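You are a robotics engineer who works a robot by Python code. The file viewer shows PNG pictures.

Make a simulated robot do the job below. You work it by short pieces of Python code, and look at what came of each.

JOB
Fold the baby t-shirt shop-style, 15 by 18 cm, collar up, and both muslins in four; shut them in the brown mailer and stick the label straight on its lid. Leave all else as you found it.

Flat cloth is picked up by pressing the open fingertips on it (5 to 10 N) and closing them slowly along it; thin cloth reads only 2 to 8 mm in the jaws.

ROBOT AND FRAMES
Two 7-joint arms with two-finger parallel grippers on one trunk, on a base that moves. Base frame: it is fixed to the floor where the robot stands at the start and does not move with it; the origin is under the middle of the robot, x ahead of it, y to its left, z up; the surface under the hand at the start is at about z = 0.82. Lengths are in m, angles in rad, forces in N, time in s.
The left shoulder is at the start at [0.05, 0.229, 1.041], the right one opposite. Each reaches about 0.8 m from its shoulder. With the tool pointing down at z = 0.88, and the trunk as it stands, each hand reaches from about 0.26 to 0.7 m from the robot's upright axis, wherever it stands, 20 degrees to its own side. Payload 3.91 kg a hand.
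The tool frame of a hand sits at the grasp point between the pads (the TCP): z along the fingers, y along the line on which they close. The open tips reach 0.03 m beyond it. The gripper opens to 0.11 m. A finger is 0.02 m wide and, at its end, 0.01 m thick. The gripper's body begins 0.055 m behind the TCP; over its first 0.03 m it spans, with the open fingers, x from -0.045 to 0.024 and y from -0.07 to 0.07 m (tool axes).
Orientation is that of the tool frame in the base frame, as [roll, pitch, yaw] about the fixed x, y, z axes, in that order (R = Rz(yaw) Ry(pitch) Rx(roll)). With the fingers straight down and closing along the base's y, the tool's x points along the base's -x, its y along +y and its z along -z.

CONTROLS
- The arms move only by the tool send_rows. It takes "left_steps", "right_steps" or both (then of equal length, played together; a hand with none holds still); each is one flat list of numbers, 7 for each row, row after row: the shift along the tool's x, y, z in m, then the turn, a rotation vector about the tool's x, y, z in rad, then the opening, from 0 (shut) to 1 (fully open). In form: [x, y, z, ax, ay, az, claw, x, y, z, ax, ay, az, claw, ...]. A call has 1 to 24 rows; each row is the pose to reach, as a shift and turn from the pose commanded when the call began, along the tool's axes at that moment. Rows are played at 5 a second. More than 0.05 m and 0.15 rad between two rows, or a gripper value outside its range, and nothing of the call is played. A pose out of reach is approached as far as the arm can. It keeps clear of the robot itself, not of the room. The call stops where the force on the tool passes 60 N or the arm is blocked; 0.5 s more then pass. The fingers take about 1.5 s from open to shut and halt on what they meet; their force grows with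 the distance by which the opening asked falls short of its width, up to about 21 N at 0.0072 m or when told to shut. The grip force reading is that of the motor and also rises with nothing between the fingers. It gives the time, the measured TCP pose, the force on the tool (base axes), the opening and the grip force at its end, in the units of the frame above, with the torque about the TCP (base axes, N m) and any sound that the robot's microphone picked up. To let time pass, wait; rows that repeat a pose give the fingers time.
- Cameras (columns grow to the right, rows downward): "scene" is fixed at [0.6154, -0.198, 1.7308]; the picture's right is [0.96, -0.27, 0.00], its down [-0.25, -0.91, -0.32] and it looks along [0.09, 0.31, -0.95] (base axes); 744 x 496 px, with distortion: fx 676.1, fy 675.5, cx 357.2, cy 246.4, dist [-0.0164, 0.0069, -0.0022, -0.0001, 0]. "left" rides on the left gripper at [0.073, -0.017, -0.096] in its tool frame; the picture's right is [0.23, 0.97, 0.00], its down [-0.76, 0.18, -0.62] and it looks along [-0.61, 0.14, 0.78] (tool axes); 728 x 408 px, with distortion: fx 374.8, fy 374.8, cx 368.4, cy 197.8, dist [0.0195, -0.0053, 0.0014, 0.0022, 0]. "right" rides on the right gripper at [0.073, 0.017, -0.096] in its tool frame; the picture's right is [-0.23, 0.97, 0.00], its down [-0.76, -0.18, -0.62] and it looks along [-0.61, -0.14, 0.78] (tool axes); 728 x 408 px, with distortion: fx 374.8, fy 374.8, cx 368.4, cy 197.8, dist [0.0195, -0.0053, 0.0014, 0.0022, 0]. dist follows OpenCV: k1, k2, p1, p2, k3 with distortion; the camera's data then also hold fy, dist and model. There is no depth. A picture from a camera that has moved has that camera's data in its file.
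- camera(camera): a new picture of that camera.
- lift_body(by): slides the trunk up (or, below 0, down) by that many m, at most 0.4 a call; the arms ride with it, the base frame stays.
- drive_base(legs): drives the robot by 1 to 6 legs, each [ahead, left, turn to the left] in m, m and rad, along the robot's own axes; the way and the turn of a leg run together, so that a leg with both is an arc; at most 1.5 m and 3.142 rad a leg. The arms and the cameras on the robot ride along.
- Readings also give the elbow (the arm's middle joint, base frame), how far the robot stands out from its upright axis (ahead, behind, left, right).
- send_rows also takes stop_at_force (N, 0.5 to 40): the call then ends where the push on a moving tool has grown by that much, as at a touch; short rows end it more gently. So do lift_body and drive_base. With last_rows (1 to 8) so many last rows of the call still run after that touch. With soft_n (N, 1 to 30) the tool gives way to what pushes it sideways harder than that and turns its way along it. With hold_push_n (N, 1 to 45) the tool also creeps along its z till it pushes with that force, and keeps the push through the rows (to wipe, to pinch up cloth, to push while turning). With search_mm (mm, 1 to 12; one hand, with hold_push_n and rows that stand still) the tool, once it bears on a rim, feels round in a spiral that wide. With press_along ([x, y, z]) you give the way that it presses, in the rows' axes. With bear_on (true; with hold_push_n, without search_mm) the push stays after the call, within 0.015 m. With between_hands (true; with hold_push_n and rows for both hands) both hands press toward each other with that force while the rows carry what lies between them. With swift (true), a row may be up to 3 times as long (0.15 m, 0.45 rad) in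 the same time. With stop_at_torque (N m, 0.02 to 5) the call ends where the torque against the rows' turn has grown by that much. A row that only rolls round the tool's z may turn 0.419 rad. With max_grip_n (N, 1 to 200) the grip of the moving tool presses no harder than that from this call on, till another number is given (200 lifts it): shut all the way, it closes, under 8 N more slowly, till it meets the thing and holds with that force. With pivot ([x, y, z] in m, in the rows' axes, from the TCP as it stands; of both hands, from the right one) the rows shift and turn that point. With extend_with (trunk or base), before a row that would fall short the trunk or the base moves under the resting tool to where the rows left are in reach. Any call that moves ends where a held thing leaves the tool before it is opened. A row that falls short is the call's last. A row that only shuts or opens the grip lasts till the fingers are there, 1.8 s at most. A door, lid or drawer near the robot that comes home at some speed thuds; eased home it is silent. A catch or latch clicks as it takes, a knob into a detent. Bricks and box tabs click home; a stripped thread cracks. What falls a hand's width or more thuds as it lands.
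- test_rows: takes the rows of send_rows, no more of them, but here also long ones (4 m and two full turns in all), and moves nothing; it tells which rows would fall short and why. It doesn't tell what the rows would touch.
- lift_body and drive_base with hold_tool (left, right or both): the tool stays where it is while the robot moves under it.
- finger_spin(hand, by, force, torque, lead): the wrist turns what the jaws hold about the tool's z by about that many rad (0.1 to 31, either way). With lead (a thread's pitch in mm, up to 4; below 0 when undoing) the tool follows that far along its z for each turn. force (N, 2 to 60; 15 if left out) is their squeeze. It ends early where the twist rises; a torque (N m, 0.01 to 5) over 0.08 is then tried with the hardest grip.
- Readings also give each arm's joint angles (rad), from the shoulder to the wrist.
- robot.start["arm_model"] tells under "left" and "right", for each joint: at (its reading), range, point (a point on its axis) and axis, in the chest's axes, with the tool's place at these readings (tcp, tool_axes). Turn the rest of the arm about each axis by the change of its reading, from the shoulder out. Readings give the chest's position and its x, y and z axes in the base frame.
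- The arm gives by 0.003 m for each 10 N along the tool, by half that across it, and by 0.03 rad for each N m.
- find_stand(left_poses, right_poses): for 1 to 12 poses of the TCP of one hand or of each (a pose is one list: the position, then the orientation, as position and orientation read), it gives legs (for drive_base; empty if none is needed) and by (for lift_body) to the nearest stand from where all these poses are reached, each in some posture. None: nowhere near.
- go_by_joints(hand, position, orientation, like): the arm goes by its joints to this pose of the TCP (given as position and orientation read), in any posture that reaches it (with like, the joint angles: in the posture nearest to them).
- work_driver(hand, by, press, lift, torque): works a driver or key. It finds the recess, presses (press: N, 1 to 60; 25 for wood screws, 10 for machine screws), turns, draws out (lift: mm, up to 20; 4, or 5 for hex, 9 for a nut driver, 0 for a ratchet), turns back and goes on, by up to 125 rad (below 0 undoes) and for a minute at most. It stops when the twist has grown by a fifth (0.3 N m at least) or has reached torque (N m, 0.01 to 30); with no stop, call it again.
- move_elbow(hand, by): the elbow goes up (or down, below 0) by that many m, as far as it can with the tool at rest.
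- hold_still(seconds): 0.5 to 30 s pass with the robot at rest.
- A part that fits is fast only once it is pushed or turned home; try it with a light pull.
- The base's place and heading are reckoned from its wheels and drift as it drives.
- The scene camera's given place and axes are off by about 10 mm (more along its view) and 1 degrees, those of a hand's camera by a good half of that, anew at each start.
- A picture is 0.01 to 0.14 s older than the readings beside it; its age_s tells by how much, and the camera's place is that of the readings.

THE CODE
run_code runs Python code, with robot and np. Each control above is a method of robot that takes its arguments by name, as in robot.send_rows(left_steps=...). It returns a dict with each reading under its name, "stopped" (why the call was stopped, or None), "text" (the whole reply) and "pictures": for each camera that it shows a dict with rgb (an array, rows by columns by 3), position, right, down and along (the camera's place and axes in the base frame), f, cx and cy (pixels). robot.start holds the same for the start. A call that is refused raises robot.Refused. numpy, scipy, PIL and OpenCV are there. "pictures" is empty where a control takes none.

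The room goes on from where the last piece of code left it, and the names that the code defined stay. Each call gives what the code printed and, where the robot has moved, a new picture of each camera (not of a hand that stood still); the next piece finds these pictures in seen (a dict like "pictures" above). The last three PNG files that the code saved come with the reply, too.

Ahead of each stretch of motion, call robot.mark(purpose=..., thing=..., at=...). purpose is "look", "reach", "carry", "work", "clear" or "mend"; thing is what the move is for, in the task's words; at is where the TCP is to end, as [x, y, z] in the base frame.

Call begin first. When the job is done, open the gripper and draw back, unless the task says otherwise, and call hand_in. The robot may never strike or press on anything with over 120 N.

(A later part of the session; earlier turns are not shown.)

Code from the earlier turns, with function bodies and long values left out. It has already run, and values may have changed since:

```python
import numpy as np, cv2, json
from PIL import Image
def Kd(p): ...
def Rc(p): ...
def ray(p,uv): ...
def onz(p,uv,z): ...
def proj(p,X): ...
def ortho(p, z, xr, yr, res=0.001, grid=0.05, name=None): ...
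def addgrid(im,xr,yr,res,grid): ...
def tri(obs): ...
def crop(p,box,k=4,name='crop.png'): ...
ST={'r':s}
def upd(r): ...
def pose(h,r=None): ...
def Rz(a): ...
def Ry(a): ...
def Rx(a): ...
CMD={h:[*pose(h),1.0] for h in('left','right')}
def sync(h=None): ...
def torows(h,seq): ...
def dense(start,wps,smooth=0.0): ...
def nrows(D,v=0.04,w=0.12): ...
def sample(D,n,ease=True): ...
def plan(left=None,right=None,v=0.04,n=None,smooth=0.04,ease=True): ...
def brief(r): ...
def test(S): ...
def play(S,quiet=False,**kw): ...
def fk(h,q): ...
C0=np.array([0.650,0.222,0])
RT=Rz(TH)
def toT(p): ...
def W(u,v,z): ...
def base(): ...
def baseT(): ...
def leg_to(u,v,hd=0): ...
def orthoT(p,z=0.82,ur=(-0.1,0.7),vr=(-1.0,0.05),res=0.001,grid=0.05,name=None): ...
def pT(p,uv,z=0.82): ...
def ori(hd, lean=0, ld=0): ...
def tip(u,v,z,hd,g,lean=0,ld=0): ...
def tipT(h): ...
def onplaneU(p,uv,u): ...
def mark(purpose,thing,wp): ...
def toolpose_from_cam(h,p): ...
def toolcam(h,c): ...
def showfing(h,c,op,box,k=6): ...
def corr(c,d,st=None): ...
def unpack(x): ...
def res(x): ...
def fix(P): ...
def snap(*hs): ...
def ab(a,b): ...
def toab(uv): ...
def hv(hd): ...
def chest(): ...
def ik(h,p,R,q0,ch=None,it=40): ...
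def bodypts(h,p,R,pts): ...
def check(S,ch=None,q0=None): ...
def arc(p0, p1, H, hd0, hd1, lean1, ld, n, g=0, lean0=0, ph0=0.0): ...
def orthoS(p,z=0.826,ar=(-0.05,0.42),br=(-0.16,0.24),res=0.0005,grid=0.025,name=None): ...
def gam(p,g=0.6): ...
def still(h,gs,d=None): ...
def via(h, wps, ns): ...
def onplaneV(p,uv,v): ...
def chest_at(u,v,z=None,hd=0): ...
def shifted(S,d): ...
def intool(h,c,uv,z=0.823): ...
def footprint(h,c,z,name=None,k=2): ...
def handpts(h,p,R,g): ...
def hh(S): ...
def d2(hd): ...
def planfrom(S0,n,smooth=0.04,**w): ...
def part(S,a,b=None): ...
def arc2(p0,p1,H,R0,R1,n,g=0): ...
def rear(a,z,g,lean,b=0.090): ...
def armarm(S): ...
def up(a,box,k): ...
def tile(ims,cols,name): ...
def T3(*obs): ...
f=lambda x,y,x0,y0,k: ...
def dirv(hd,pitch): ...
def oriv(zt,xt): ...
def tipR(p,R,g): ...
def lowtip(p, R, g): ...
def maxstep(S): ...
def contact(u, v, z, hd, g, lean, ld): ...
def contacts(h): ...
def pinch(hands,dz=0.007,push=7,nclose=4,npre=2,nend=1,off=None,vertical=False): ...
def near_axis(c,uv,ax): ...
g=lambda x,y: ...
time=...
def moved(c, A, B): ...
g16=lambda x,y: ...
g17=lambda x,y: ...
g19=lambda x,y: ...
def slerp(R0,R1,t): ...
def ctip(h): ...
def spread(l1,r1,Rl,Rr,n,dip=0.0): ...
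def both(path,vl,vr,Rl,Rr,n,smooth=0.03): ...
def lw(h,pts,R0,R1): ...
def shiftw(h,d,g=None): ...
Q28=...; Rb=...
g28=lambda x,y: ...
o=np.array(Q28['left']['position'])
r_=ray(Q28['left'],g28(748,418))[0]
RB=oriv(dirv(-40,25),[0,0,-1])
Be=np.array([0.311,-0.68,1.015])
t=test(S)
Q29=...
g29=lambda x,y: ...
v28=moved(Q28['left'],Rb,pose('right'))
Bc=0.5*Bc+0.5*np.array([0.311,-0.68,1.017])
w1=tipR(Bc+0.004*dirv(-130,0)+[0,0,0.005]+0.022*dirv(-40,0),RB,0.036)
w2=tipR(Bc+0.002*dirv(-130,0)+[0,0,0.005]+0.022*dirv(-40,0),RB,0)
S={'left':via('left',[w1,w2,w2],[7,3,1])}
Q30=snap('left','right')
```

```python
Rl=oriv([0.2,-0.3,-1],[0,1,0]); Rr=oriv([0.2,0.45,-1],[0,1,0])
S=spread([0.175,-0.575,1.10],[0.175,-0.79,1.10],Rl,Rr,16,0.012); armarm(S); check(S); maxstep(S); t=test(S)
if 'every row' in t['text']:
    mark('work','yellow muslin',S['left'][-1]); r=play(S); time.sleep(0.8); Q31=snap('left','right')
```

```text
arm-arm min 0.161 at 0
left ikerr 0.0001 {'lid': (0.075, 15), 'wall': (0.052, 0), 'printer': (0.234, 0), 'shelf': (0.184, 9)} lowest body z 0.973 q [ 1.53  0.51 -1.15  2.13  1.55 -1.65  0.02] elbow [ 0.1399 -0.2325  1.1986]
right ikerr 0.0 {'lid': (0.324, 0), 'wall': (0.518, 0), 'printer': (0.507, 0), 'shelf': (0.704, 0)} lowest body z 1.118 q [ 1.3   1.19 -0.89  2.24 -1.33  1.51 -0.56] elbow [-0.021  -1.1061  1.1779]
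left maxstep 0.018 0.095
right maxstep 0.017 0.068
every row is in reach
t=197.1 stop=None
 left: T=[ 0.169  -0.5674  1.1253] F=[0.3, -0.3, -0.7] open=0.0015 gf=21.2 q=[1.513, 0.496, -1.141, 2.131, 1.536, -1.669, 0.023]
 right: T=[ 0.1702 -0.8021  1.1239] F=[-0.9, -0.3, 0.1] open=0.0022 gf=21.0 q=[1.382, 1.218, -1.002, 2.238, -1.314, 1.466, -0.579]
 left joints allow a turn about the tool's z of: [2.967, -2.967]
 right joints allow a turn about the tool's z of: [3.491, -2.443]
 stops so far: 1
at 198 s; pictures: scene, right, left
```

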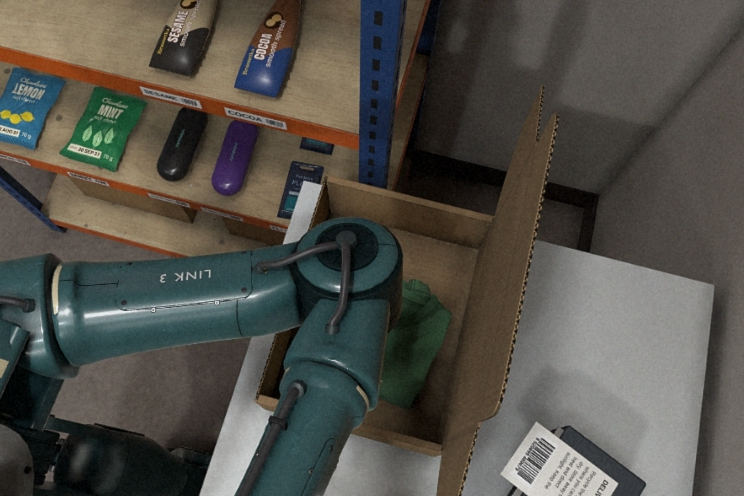

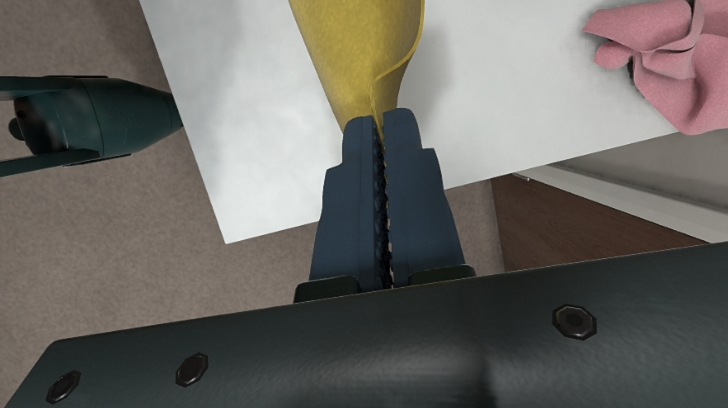

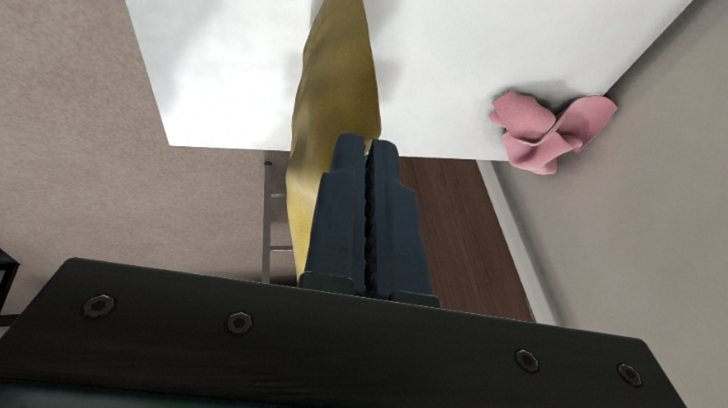

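```python
S=both([(0.155,1.078),(0.195,1.035),(0.315,0.918)],-0.573,-0.799,Rl,Rr,13,0.02); check(S); maxstep(S)
```

```text
left ikerr 0.0001 {'lid': (0.004, 12), 'wall': (0.135, 12), 'printer': (0.138, 12), 'shelf': (0.19, 4)} lowest body z 0.977 q [ 1.23  0.46 -1.36  1.63  1.21 -1.3  -0.46] elbow [ 0.1308 -0.2468  1.1091]
right ikerr 0.0001 {'lid': (0.347, 9), 'wall': (0.454, 12), 'printer': (0.4, 12), 'shelf': (0.776, 0)} lowest body z 0.969 q [ 1.11  0.94 -1.22  1.69 -1.62  1.17 -0.97] elbow [ 0.0319 -1.064   1.1199]
left maxstep 0.023 0.0
right maxstep 0.023 0.0
at 198 s; pictures: none, as the robot has not moved
```

```python
Rl=oriv([0.25,-0.1,-1],[0,1,0])
S=both([(0.155,1.078),(0.195,1.035),(0.315,0.918)],-0.573,-0.799,Rl,Rr,14,0.02); check(S); maxstep(S)
mark('work','yellow muslin',S['left'][-1]); r=play(S); Q32=snap('left','right')
a=orthoT(Q32['left'],z=0.821,ur=(0.1,0.45),vr=(-0.87,-0.5),res=0.0006,grid=0.025); b=orthoT(Q32['right'],z=0.821,ur=(0.1,0.45),vr=(-0.87,-0.5),res=0.0006,grid=0.025); tile([a,b],2,'a.png')
```

```text
left ikerr 0.0001 {'lid': (0.022, 13), 'wall': (0.15, 13), 'printer': (0.165, 13), 'shelf': (0.206, 0)} lowest body z 0.976 q [ 1.33  0.37 -1.48  1.62  1.14 -1.41 -0.32] elbow [ 0.1473 -0.2738  1.1314]
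right ikerr 0.0001 {'lid': (0.347, 10), 'wall': (0.454, 13), 'printer': (0.4, 13), 'shelf': (0.776, 0)} lowest body z 0.969 q [ 1.11  0.94 -1.22  1.69 -1.62  1.17 -0.97] elbow [ 0.0318 -1.0641  1.1199]
left maxstep 0.024 0.072
right maxstep 0.021 0.0
t=201.7 stop=None
 left: T=[ 0.3069 -0.5703  0.9431] F=[-0.1, -0.3, -0.6] open=0.0015 gf=21.5 q=[1.354, 0.368, -1.522, 1.616, 1.161, -1.388, -0.305]
 right: T=[ 0.3088 -0.8115  0.9406] F=[-0.8, -0.1, 0.2] open=0.0022 gf=21.2 q=[1.089, 0.942, -1.201, 1.689, -1.627, 1.168, -0.97]
 left joints allow a turn about the tool's z of: [2.793, -4.189]
 right joints allow a turn about the tool's z of: [3.84, -1.92]
 stops so far: 1
at 202 s; pictures: scene, right, left, a.png
```

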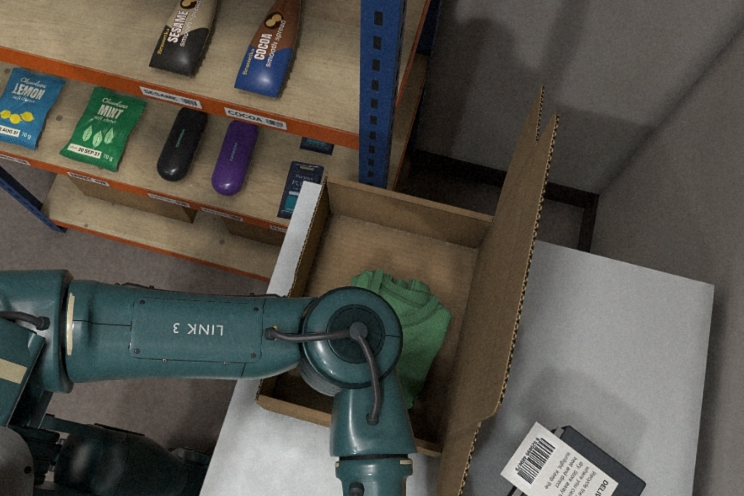

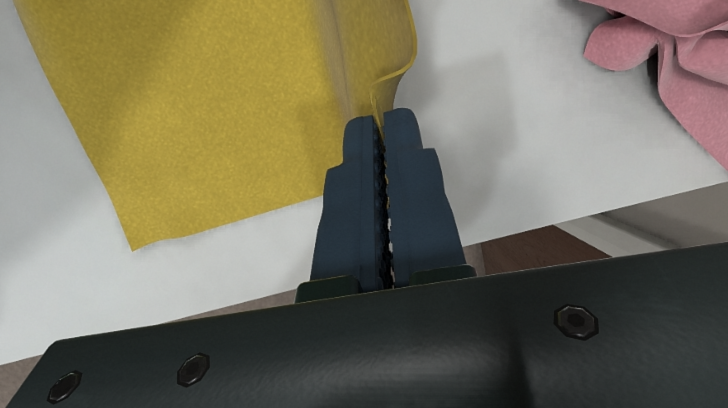

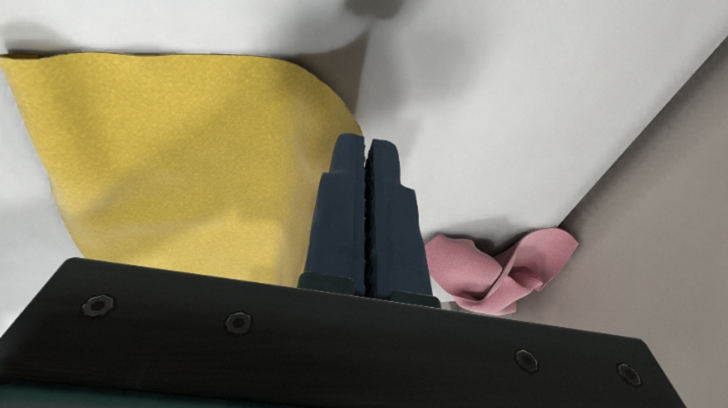

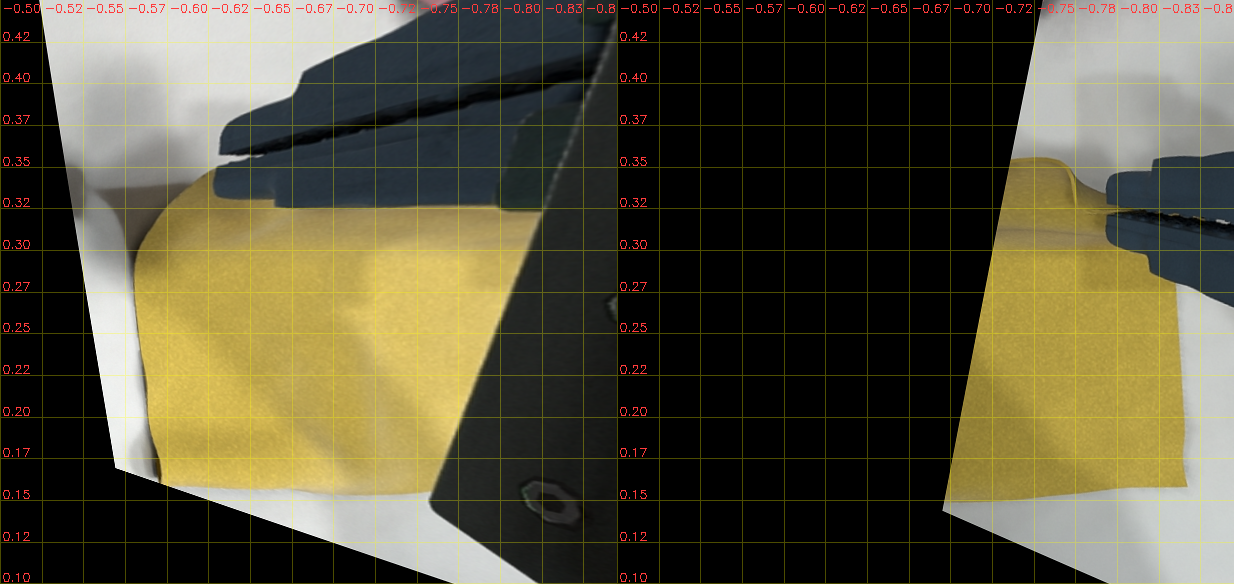

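```python
Rl2=oriv([0.75,-0.1,-1],[0,1,0]); Rr2=oriv([0.55,0.3,-1],[0,1,0])
wl=lw('left',[((0.28,-0.578,0.928),0.25),((0.22,-0.583,0.888),0.65),((0.180,-0.587,0.848),1),((0.168,-0.588,0.838),1)],Rl,Rl2)
wr=lw('right',[((0.28,-0.804,0.92),0.25),((0.228,-0.810,0.885),0.65),((0.192,-0.814,0.850),1),((0.180,-0.815,0.840),1)],Rr,Rr2)
S=plan(left=wl,right=wr,n=14,smooth=0.015); check(S); maxstep(S); armarm(S); t=test(S)
if 'every row' in t['text']:
    mark('work','yellow muslin',S['left'][-1]); r=play(S); Q33=snap('left','right')
    a=orthoT(Q33['left'],z=0.821,ur=(0.05,0.4),vr=(-0.9,-0.53),res=0.0006,grid=0.025); b=orthoT(Q33['right'],z=0.821,ur=(0.05,0.4),vr=(-0.9,-0.53),res=0.0006,grid=0.025); tile([a,b],2,'a.png'); print(tipT('left'),tipT('right'))
```

```text
left ikerr 0.0 {'lid': (0.025, 0), 'wall': (0.078, 13), 'printer': (0.168, 0), 'shelf': (0.23, 4)} lowest body z 0.863 q [ 1.13  0.31 -1.9   2.13  0.33 -1.6   0.38] elbow [ 0.1281 -0.2888  1.0652]
right ikerr 0.0001 {'lid': (0.346, 2), 'wall': (0.425, 12), 'printer': (0.401, 0), 'shelf': (0.772, 12)} lowest body z 0.874 q [ 0.71  1.27 -1.35  2.3  -2.56  0.85 -0.37] elbow [-0.0733 -1.1137  1.1202]
left maxstep 0.016 0.041
right maxstep 0.015 0.033
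arm-arm min 0.133 at 11
every row is in reach
t=209.6 stop=None
 left: T=[ 0.1497 -0.5856  0.8587] F=[-0.1, -0.6, -0.6] open=0.0015 gf=20.4 q=[1.114, 0.316, -1.892, 2.122, 0.332, -1.602, 0.363]
 right: T=[ 0.1647 -0.8223  0.8623] F=[-0.6, 0.0, 0.2] open=0.0022 gf=21.4 q=[0.686, 1.265, -1.335, 2.292, -2.571, 0.85, -0.37]
 left joints allow a turn about the tool's z of: [4.189, -3.316]
 right joints allow a turn about the tool's z of: [4.712, -2.793]
 stops so far: 1
[ 0.1675 -0.5878  0.8346] [ 0.1786 -0.8148  0.8368]
at 210 s; pictures: scene, right, left, a.png
```

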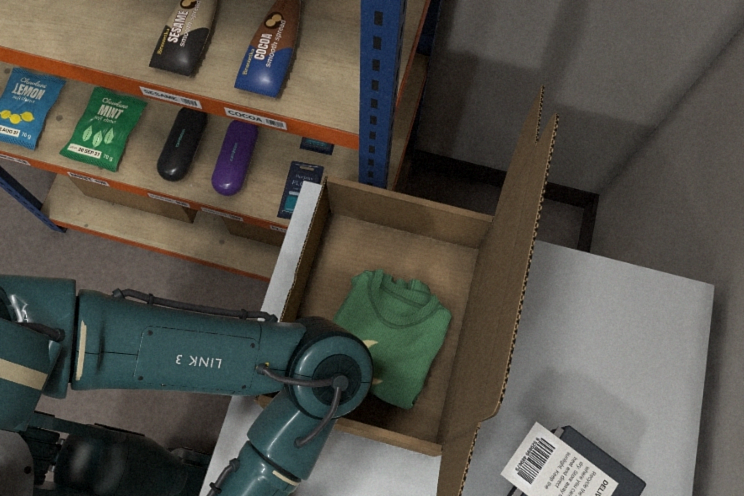

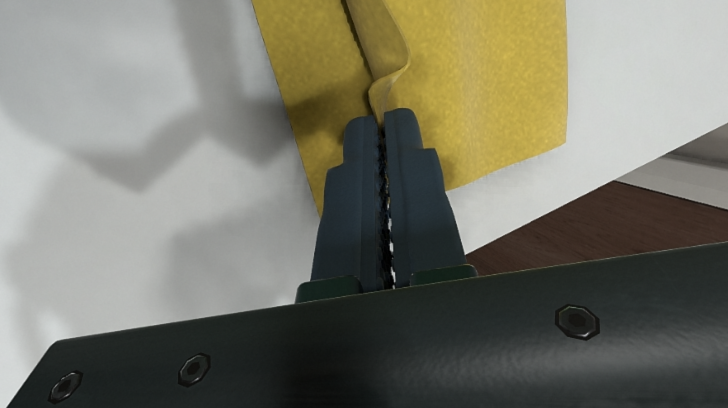

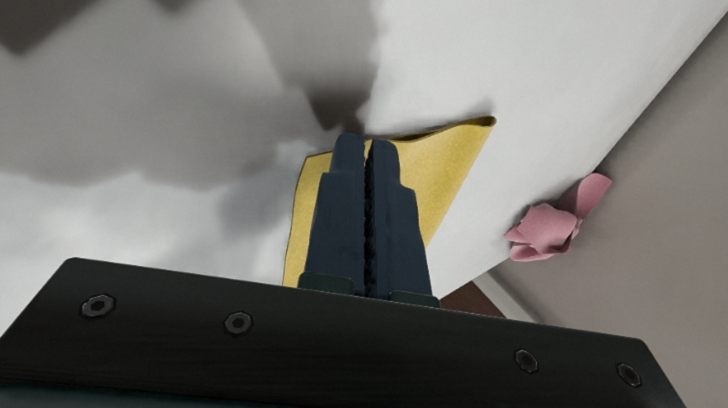

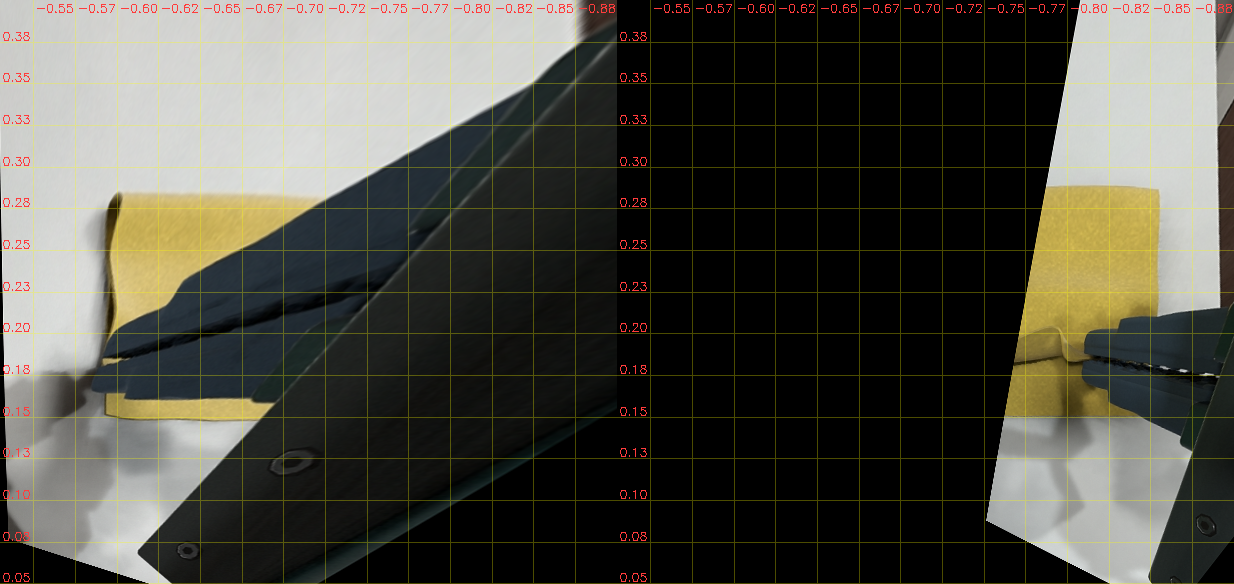

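```python
l1=(0.160,-0.588,0.836); r1=(0.172,-0.815,0.840)
S0={'left':via('left',[lowtip(l1,Rl2,0),lowtip(l1,Rl2,0.03),lowtip((0.142,-0.588,0.843),Rl2,0.03),lowtip((0.125,-0.588,0.865),Rl2,0.03)],[2,3,3,2]),
    'right':via('right',[lowtip(r1,Rr2,0),lowtip(r1,Rr2,0.03),lowtip((0.166,-0.815,0.858),Rr2,0.03),lowtip((0.14,-0.815,0.875),Rr2,0.03)],[2,3,3,2])}
S=planfrom(S0,18,left=[tip(0.125,-0.62,0.92,-65,0.04,25,-10),tip(0.155,-0.81,0.89,0,0.04,18,-10)],right=[tip(0.20,-0.84,0.93,-120,0.04,15,20),tip(0.275,-0.835,0.91,-180,0.04)])
armarm(S); check(S); maxstep(S); t=test(S)
F={'left':[tip(0.165,-0.83,0.826,0,0.04,16,0)],'right':[tip(0.27,-0.83,0.826,-180,0.04)]}
t=test({h:S[h][10::2]+F[h] for h in S})
```

```text
arm-arm min 0.051 at 22
left ikerr 0.0068 {'lid': (0.084, 9), 'wall': (0.05, 17), 'printer': (0.223, 16), 'shelf': (0.253, 4)} lowest body z 0.861 q [ 0.85 -0.4  -1.32  1.35  0.45 -1.8   1.47] elbow [ 0.0698 -0.5054  1.0215]
right ikerr 0.0001 {'lid': (0.352, 26), 'wall': (0.425, 0), 'printer': (0.389, 27), 'shelf': (0.771, 8)} lowest body z 0.874 q [ 1.06  0.81 -1.1   1.73 -1.9   1.7   0.8 ] elbow [ 0.0542 -1.0365  1.097 ]
left maxstep 0.019 0.108
right maxstep 0.016 0.111
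every row is in reach
left hand would fall short: row 10 (row 10: joint 2 at its end (1 is at the shoulder); short by 0.044 m and 0.035 rad; no clear posture reaches the last pose from here; it does with the base -0.071 m ahead and -0.071 to the left; it does with the tool turned by [-0.122, 0.506, -0.105] rad about the base axes; with extend_with the robot looks for a place from which the rows are in reach)
at 210 s; pictures: scene
```

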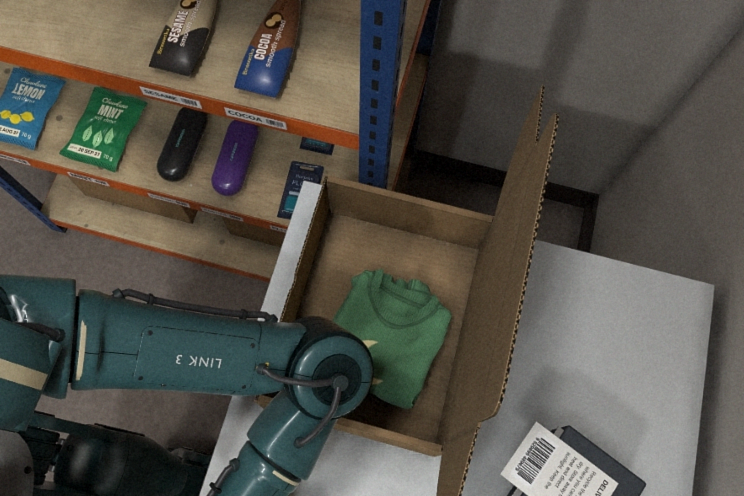

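```python
mark('clear','yellow muslin',S0['left'][-1]); r=play(S0,quiet=True)
mark('reach','yellow muslin',tip(0.155,-0.81,0.89,0,0.04,18,-10))
r=upd(robot.drive_base(legs=[[-0.004,-0.08,0]])); sync(); brief(r); print(baseT())
if not r['stopped']:
    S=plan(left=[tip(0.13,-0.72,0.92,-55,0.04,25,-10),tip(0.15,-0.81,0.905,0,0.04,18,0)],right=[tip(0.21,-0.89,0.93,-125,0.04,15,20),tip(0.28,-0.83,0.92,-180,0.04)],n=16)
    armarm(S); check(S); maxstep(S); t=test(S)
    if 'every row' in t['text']:
        r=play(S); Q34=snap('left','right')
        a=orthoT(Q34['left'],z=0.822,ur=(0.1,0.35),vr=(-0.9,-0.55),res=0.0005,grid=0.025); b=orthoT(Q34['right'],z=0.822,ur=(0.1,0.35),vr=(-0.9,-0.55),res=0.0005,grid=0.025); tile([a,b],2,'a.png')
```

```text
t=213.5 stop=None
 left: T=[ 0.1137 -0.6652  0.8948] F=[-0.2, -0.2, -0.5] open=0.0295 gf=0.1 q=[1.124, 0.276, -1.864, 2.253, 0.368, -1.772, 0.414]
 right: T=[ 0.1339 -0.9014  0.9051] F=[-1.0, -0.5, 0.2] open=0.0304 gf=0.1 q=[0.709, 1.37, -1.297, 2.456, -2.52, 0.915, -0.346]
 stops so far: 1
[-0.1959 -0.6765 -0.4846]
arm-arm min 0.051 at 10
left ikerr 0.0 {'lid': (0.09, 0), 'wall': (0.082, 4), 'printer': (0.229, 4), 'shelf': (0.346, 0)} lowest body z 0.899 q [ 0.8  -0.22 -1.26  1.66  0.43 -2.    1.43] elbow [ 0.0706 -0.533   0.9979]
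right ikerr 0.0001 {'lid': (0.347, 15), 'wall': (0.44, 15), 'printer': (0.386, 15), 'shelf': (0.802, 15)} lowest body z 0.917 q [ 1.08  0.57 -1.09  1.66 -1.97  1.79  0.94] elbow [ 0.091  -1.0567  1.0822]
left maxstep 0.013 0.12
right maxstep 0.015 0.123
every row is in reach
t=217.2 stop=None
 left: T=[ 0.1407 -0.8111  0.9338] F=[-0.1, 0.0, -0.5] open=0.0397 gf=0.1 q=[1.143, -0.162, -1.518, 1.663, 0.843, -1.785, 1.735]
 right: T=[ 0.2801 -0.8306  0.9503] F=[-0.5, -0.4, 0.0] open=0.0403 gf=0.1 q=[1.072, 0.567, -1.08, 1.665, -1.979, 1.799, 0.939]
 left joints allow a turn about the tool's z of: [4.887, -1.571]
 right joints allow a turn about the tool's z of: [2.094, -4.014]
 stops so far: 1
at 217 s; pictures: scene, right, left, a.png
```

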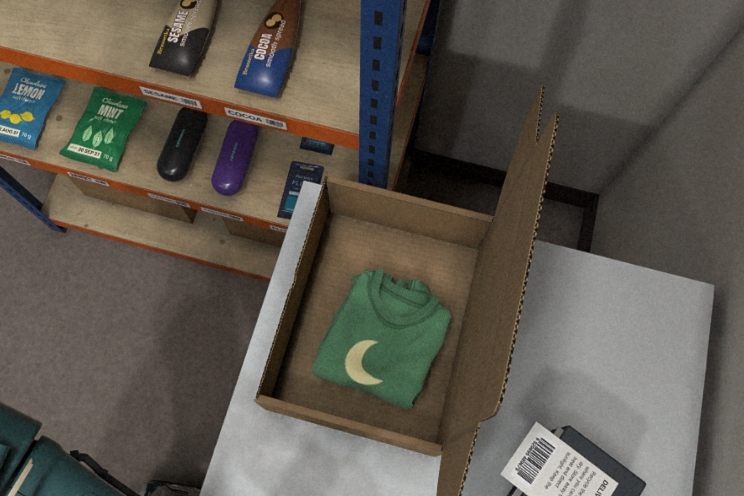

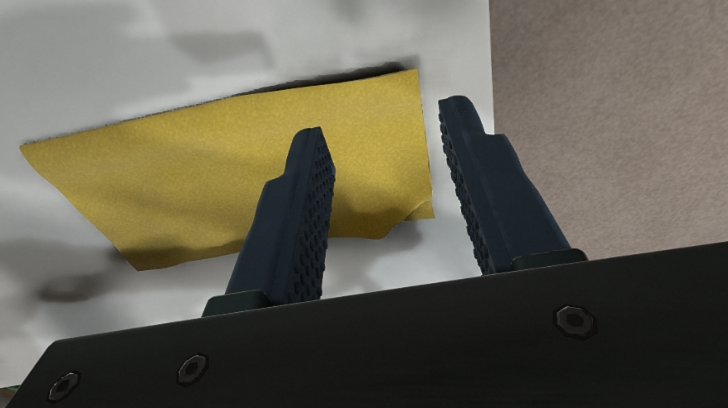

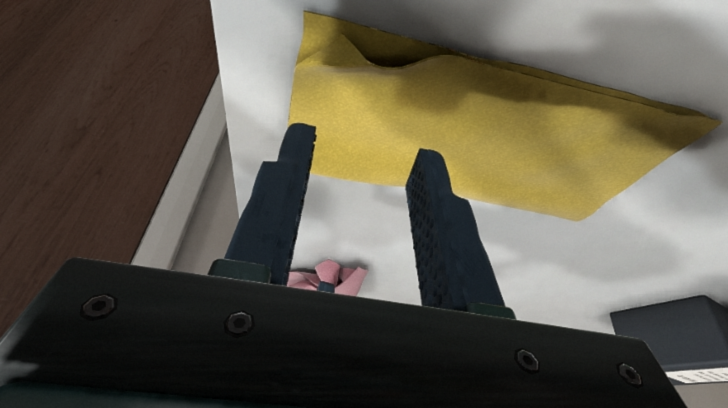

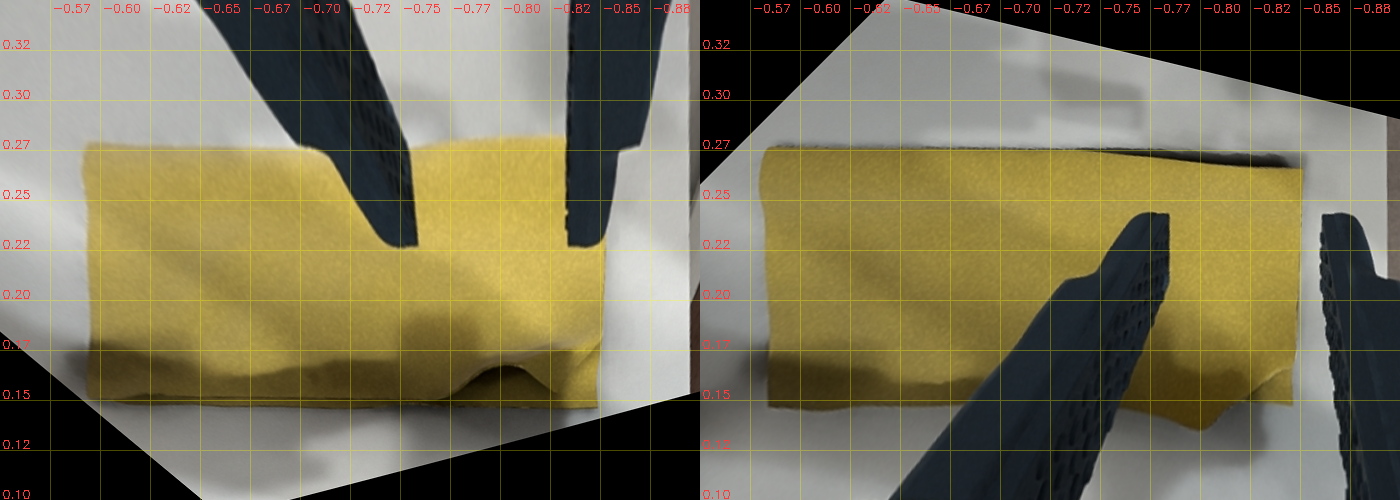

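```python
Rn=oriv([np.tan(np.radians(20)),0.05,-1],[-1,0,0]); Rf=oriv([0,0.05,-1],[1,0,0])
wl=tipR((0.180,-0.8325,0.836),Rn,0.04); wr=tipR((0.262,-0.834,0.836),Rf,0.04)
S=plan(left=[wl],right=[wr],n=5); hh(S); check(S); t=test(S)
if 'every row' in t['text']:
    mark('reach','yellow muslin',wl); r=play(S); Q=snap('left','right')
    a=footprint('left',Q['left'],0.821); b=footprint('right',Q['right'],0.821)
    Image.fromarray(np.hstack([a[60:560,450:1050],b[60:560,450:1050]])).save('a.png')
```

```text
hand-hand min 0.025 at 4
left ikerr 0.0 {'lid': (0.123, 0), 'wall': (0.182, 0), 'printer': (0.261, 0), 'shelf': (0.407, 4)} lowest body z 0.901 q [ 1.08 -0.25 -1.64  1.38  0.75 -1.62  1.65] elbow [ 0.1133 -0.5429  1.0615]
right ikerr 0.0 {'lid': (0.348, 0), 'wall': (0.438, 2), 'printer': (0.383, 3), 'shelf': (0.803, 0)} lowest body z 0.906 q [ 0.91  0.62 -1.12  1.66 -2.06  1.6   0.9 ] elbow [ 0.0614 -1.0688  1.046 ]
every row is in reach
t=218.7 stop=None
 left: T=[ 0.1694 -0.8343  0.8644] F=[-0.1, 0.0, -0.4] open=0.0397 gf=0.1 q=[1.072, -0.251, -1.63, 1.375, 0.738, -1.621, 1.637]
 right: T=[ 0.2622 -0.8361  0.8651] F=[-0.2, -0.3, 0.2] open=0.0403 gf=0.1 q=[0.908, 0.62, -1.127, 1.663, -2.066, 1.592, 0.901]
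 left joints allow a turn about the tool's z of: [4.887, -1.745]
 right joints allow a turn about the tool's z of: [2.269, -4.014]
 stops so far: 1
at 219 s; pictures: scene, right, left, a.png
```

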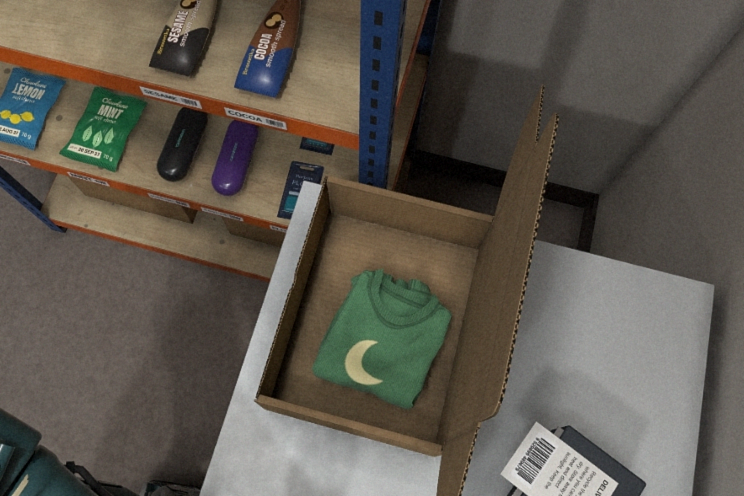

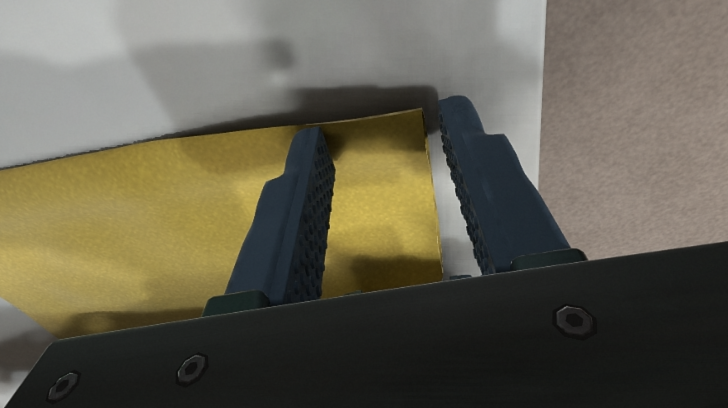

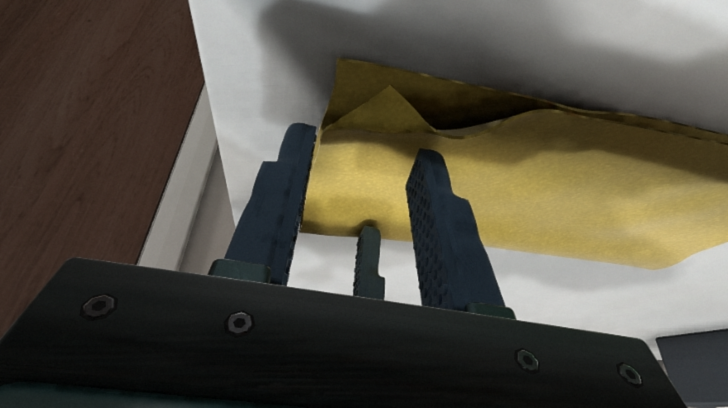

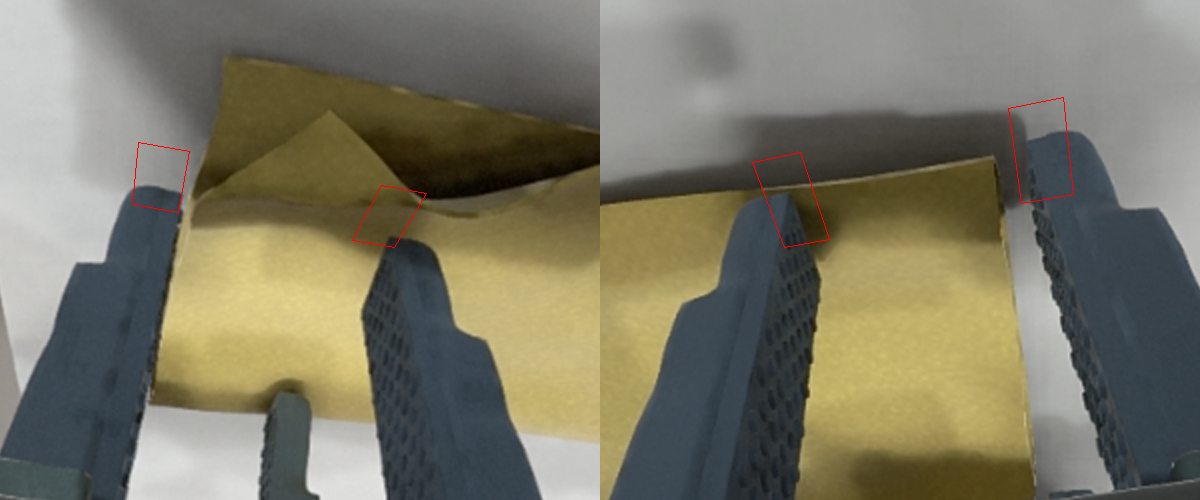

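```python
Q35=Q
T3((Q34['left'],(342,35)),(Q35['left'],(390,85)))
T3((Q34['left'],(304,12)),(Q35['left'],(338,58)))
T3((Q34['left'],(296,66)),(Q35['left'],(322,130)))
T3((Q34['left'],(385,67)),(Q35['left'],(462,137)))
T3((Q34['right'],(418,69)),(Q35['right'],(422,109)))
T3((Q35['left'],(302,231)),(Q35['right'],(422,109)))
print(contacts('left'),contacts('right'))
```

```text
[ 0.1579 -0.8272  0.8165] [[0.5, -0.4], [-0.7, 0.6]]
[ 0.1504 -0.8486  0.8163] [[0.6, -0.5], [-0.8, 0.7]]
[ 0.1771 -0.8498  0.8271] [[-0.6, 0.2], [0.8, -0.4]]
[ 0.152  -0.8033  0.8423] [[0.7, -0.8], [-1.1, 1.1]]
[ 0.2703 -0.8513  0.8362] [[-0.1, -0.0], [0.2, 0.1]]
[ 0.2675 -0.8515  0.8304] [[0.6, 0.1], [1.0, -0.2]]
[array([ 0.1703, -0.8525,  0.8318]), array([ 0.1704, -0.8129,  0.8338])] [array([ 0.2522, -0.8145,  0.8361]), array([ 0.2523, -0.8548,  0.8341])]
at 219 s; pictures: none, as the robot has not moved
```

```python
mark('work','yellow muslin',tipR((0.19,-0.815,0.824),Rn,0))
r=pinch({'left':90,'right':90},dz={'left':0.009,'right':0.009},nclose=6,npre=3,nend=1,off={'left':0.009*hv(0)})
```

```text
t=221.2 stop=None
 left: T=[ 0.1814 -0.818   0.8515] F=[-0.2, -2.4, 7.9] open=0.0109 gf=19.0 q=[1.058, -0.197, -1.635, 1.389, 0.716, -1.588, 1.62]
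 right: T=[ 0.262  -0.8183  0.8561] F=[-2.6, -0.7, 6.7] open=0.013 gf=19.3 q=[0.904, 0.569, -1.145, 1.63, -2.084, 1.581, 0.918]
 left joints allow a turn about the tool's z of: [2.967, -1.745]
 right joints allow a turn about the tool's z of: [2.443, -4.014]
 stops so far: 1
left tip [ 0.1919 -0.8167  0.8234]
right tip [ 0.262  -0.8168  0.8261]
at 221 s; pictures: scene, right, left
```

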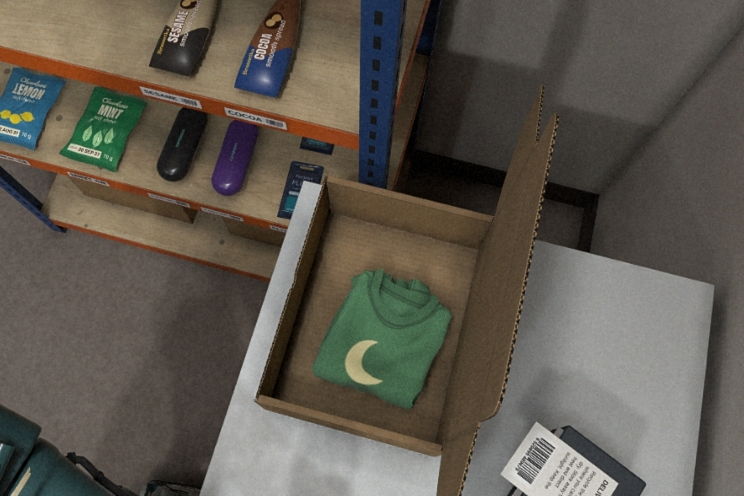

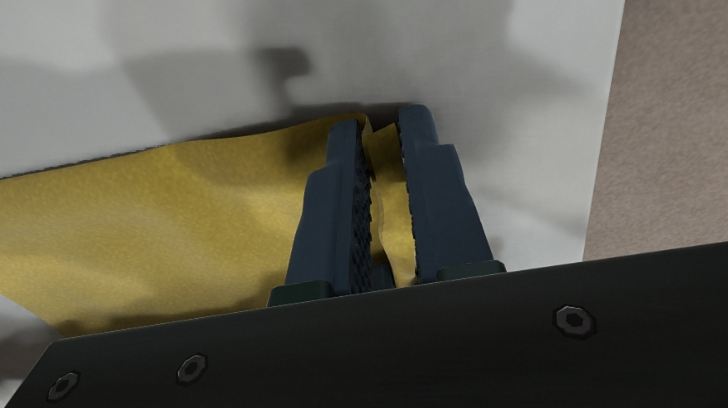

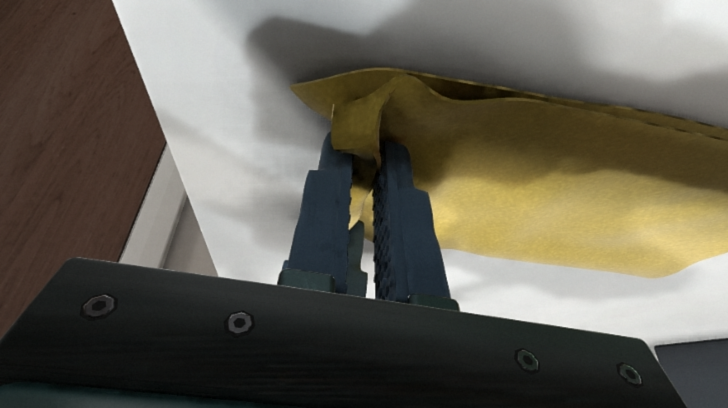

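```python
Rn2=oriv([np.tan(np.radians(22)),-0.55,-1],[-1,0,0]); Rf2=oriv([0,-0.42,-1],[1,0,0])
F={'left':arc2(tipT('left'),[0.193,-0.634,0.843],0.062,CMD['left'][1],Rn2,14),'right':arc2(tipT('right'),[0.263,-0.632,0.845],0.062,CMD['right'][1],Rf2,14)}
hh(F); check(F); t=test(F)
if 'every row' in t['text']:
    mark('work','yellow muslin',F['right'][-1]); r=play(part(F,0,4))
```

```text
hand-hand min 0.013 at 13
left ikerr 0.0 {'lid': (0.086, 4), 'wall': (0.064, 11), 'printer': (0.226, 13), 'shelf': (0.208, 13)} lowest body z 0.877 q [ 0.87  0.76 -1.44  2.12  0.68 -0.98  1.53] elbow [ 0.0378 -0.2459  1.0502]
right ikerr 0.0 {'lid': (0.082, 13), 'wall': (0.196, 13), 'printer': (0.162, 13), 'shelf': (0.543, 13)} lowest body z 0.892 q [ 1.13 -0.25 -1.43  0.9  -2.23  1.86  1.11] elbow [ 0.1186 -0.8087  1.079 ]
every row is in reach
t=222.7 stop=None
 left: T=[ 0.1832 -0.7687  0.8954] F=[2.4, -2.1, -0.2] open=0.004 gf=21.2 q=[1.086, 0.04, -1.536, 1.728, 0.737, -1.607, 1.656]
 right: T=[ 0.2617 -0.7705  0.8991] F=[-2.5, 1.6, -0.2] open=0.013 gf=19.4 q=[1.018, 0.41, -1.187, 1.616, -2.1, 1.768, 1.056]
 left joints allow a turn about the tool's z of: [2.967, -1.92]
 right joints allow a turn about the tool's z of: [2.094, -4.189]
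 stops so far: 1
at 223 s; pictures: scene, right, left
```

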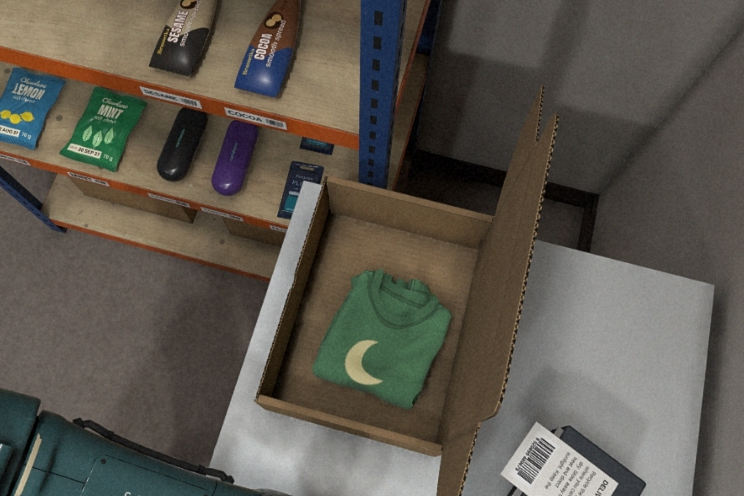

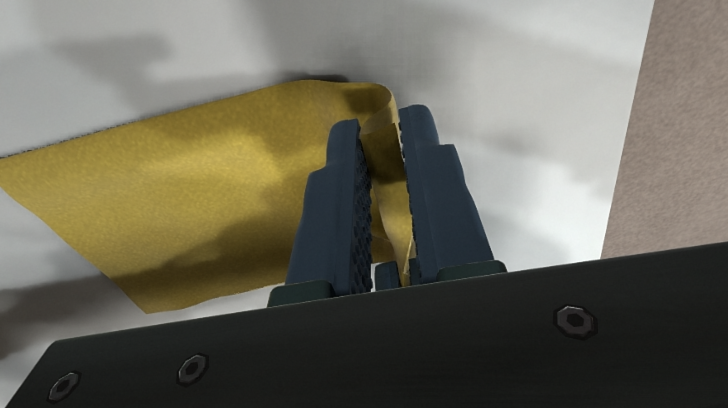

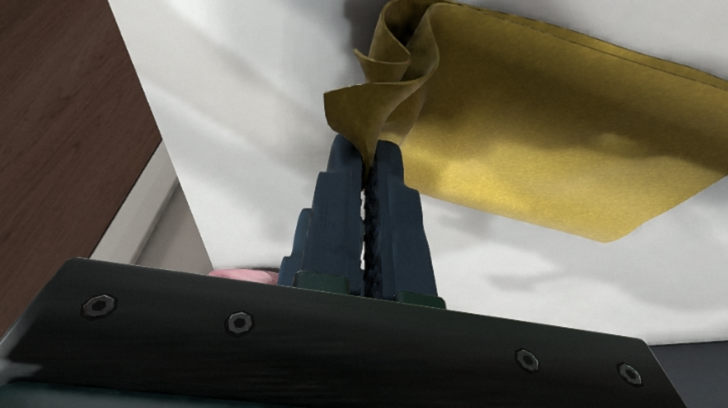

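```python
F2=part(F,4); F2['left']=[(p+0.002*hv(0),R,g) for p,R,g in F2['left']]
r=play(F2); Q36=snap('left','right')
a=orthoT(Q36['left'],z=0.824,ur=(0.1,0.35),vr=(-0.8,-0.52),res=0.0004,grid=0.025); b=orthoT(Q36['right'],z=0.824,ur=(0.1,0.35),vr=(-0.8,-0.52),res=0.0004,grid=0.025); tile([a,b],2,'a.png'); print(tipT('left'),tipT('right'))
```

```text
t=225.2 stop=None
 left: T=[ 0.1854 -0.6185  0.865 ] F=[1.4, -1.3, -0.3] open=0.004 gf=21.0 q=[0.853, 0.766, -1.426, 2.115, 0.682, -0.983, 1.513]
 right: T=[ 0.2634 -0.6201  0.8694] F=[-1.6, 0.4, -0.1] open=0.013 gf=19.4 q=[1.236, -0.25, -1.628, 0.89, -1.998, 1.756, 1.166]
 left joints allow a turn about the tool's z of: [3.142, -2.269]
 right joints allow a turn about the tool's z of: [1.92, -4.189]
 stops so far: 1
[ 0.1954 -0.6321  0.8402] [ 0.2634 -0.6317  0.8417]
at 225 s; pictures: scene, right, left, a.png
```

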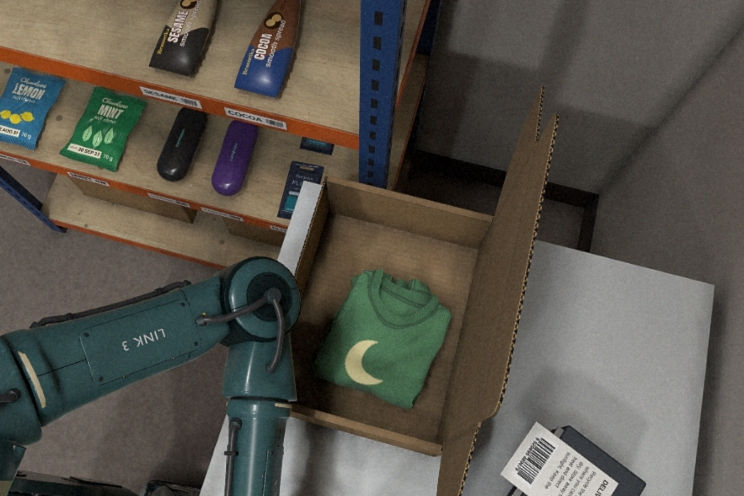

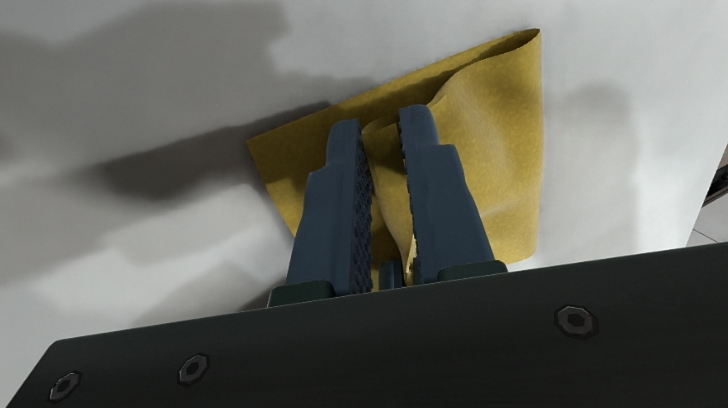

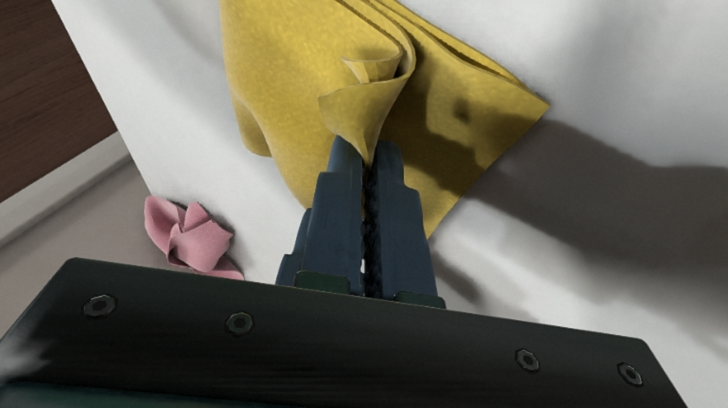

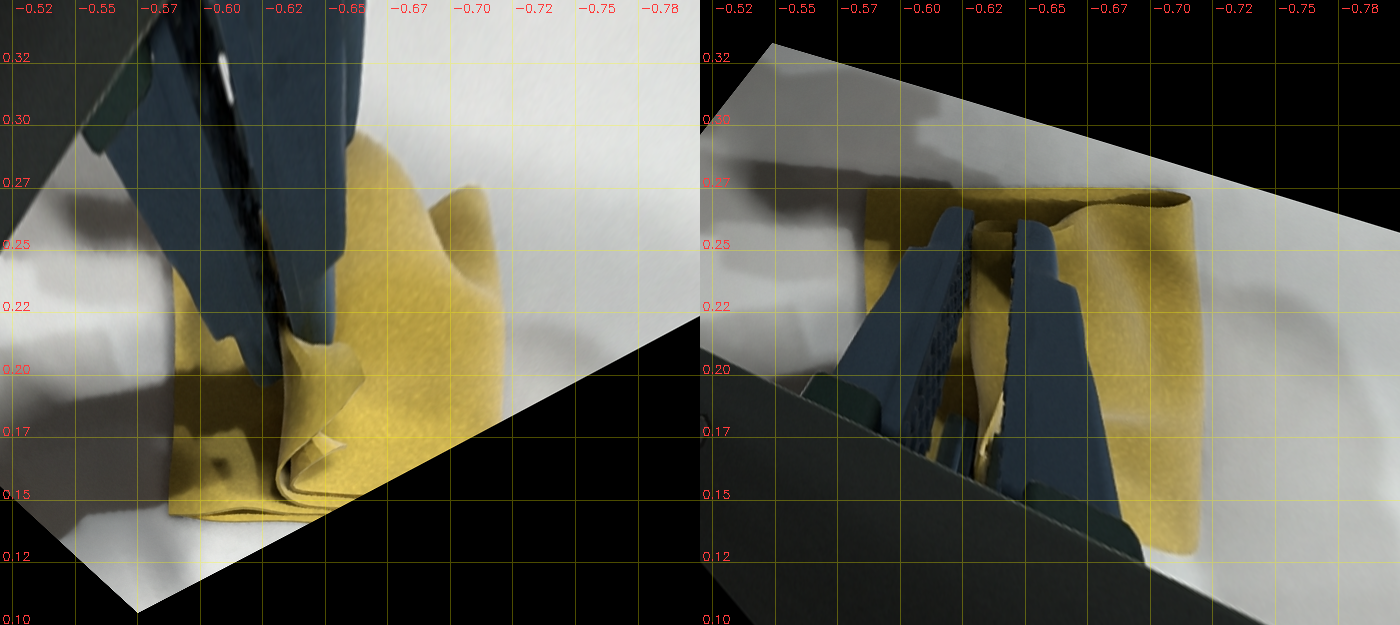

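```python
def lowpos(h):
    p,R,g=CMD[h]; w=ST['r'][h+'_opening']; y=R[:,1] if R[2,1]>0 else -R[:,1]; return (p+0.03*R[:,2]-y*w/2-C0)@RT
ll=lowpos('left')+[0,0.005,0.001]; lr=lowpos('right')+[0,0.005,0.001]
S0={'left':via('left',[lowtip(ll,Rn2,0.036),lowtip(ll+[0,0.012,0.022],Rn2,0.036),lowtip(ll+[0,0.04,0.045],Rn2,0.036)],[3,3,3]),
    'right':via('right',[lowtip(lr,Rf2,0.036),lowtip(lr+[0,0.010,0.022],Rf2,0.036),lowtip(lr+[0.01,0.03,0.045],oriv([0,-0.2,-1],[1,0,0]),0.036)],[3,3,3])}
S=planfrom(S0,12,left=[tip(0.185,-0.60,0.92,0,0.04,18,-20),tip(0.195,-0.685,0.93,0,0.04,8,20)],right=[tip(0.33,-0.65,0.95,-178,0.03,12,0),tip(0.455,-0.79,0.98,-172,0.03,30,8)])
armarm(S); check(S); maxstep(S); t=test(S)
if 'every row' in t['text']:
    mark('clear','yellow muslin',S0['left'][-1]); r=play(S); Q37=snap('left','right')
    orthoT(Q37['left'],z=0.826,ur=(0.1,0.35),vr=(-0.8,-0.52),res=0.0004,grid=0.025,name='a.png')
```

```text
arm-arm min 0.011 at 2
left ikerr 0.0001 {'lid': (0.068, 20), 'wall': (0.062, 1), 'printer': (0.214, 8), 'shelf': (0.179, 8)} lowest body z 0.88 q [ 1.25  0.22 -1.42  1.83  1.16 -1.76  1.55] elbow [ 0.1469 -0.3979  1.1095]
right ikerr 0.0001 {'lid': (0.078, 5), 'wall': (0.193, 5), 'printer': (0.163, 0), 'shelf': (0.538, 5)} lowest body z 0.894 q [ 1.39  0.44 -1.38  1.32 -2.11  1.25  0.76] elbow [ 0.1343 -1.0182  1.1535]
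left maxstep 0.022 0.066
right maxstep 0.027 0.082
every row is in reach
t=230.3 stop=None
 left: T=[ 0.192  -0.6847  0.9563] F=[0.1, 0.1, -0.5] open=0.0394 gf=0.0 q=[1.26, 0.229, -1.435, 1.824, 1.164, -1.751, 1.541]
 right: T=[ 0.4404 -0.7914  1.003 ] F=[-1.2, -0.8, -0.1] open=0.0298 gf=0.1 q=[1.395, 0.433, -1.395, 1.314, -2.105, 1.239, 0.764]
 left joints allow a turn about the tool's z of: [4.538, -1.571]
 right joints allow a turn about the tool's z of: [2.618, -3.84]
 stops so far: 1
at 230 s; pictures: scene, right, left, a.png
```

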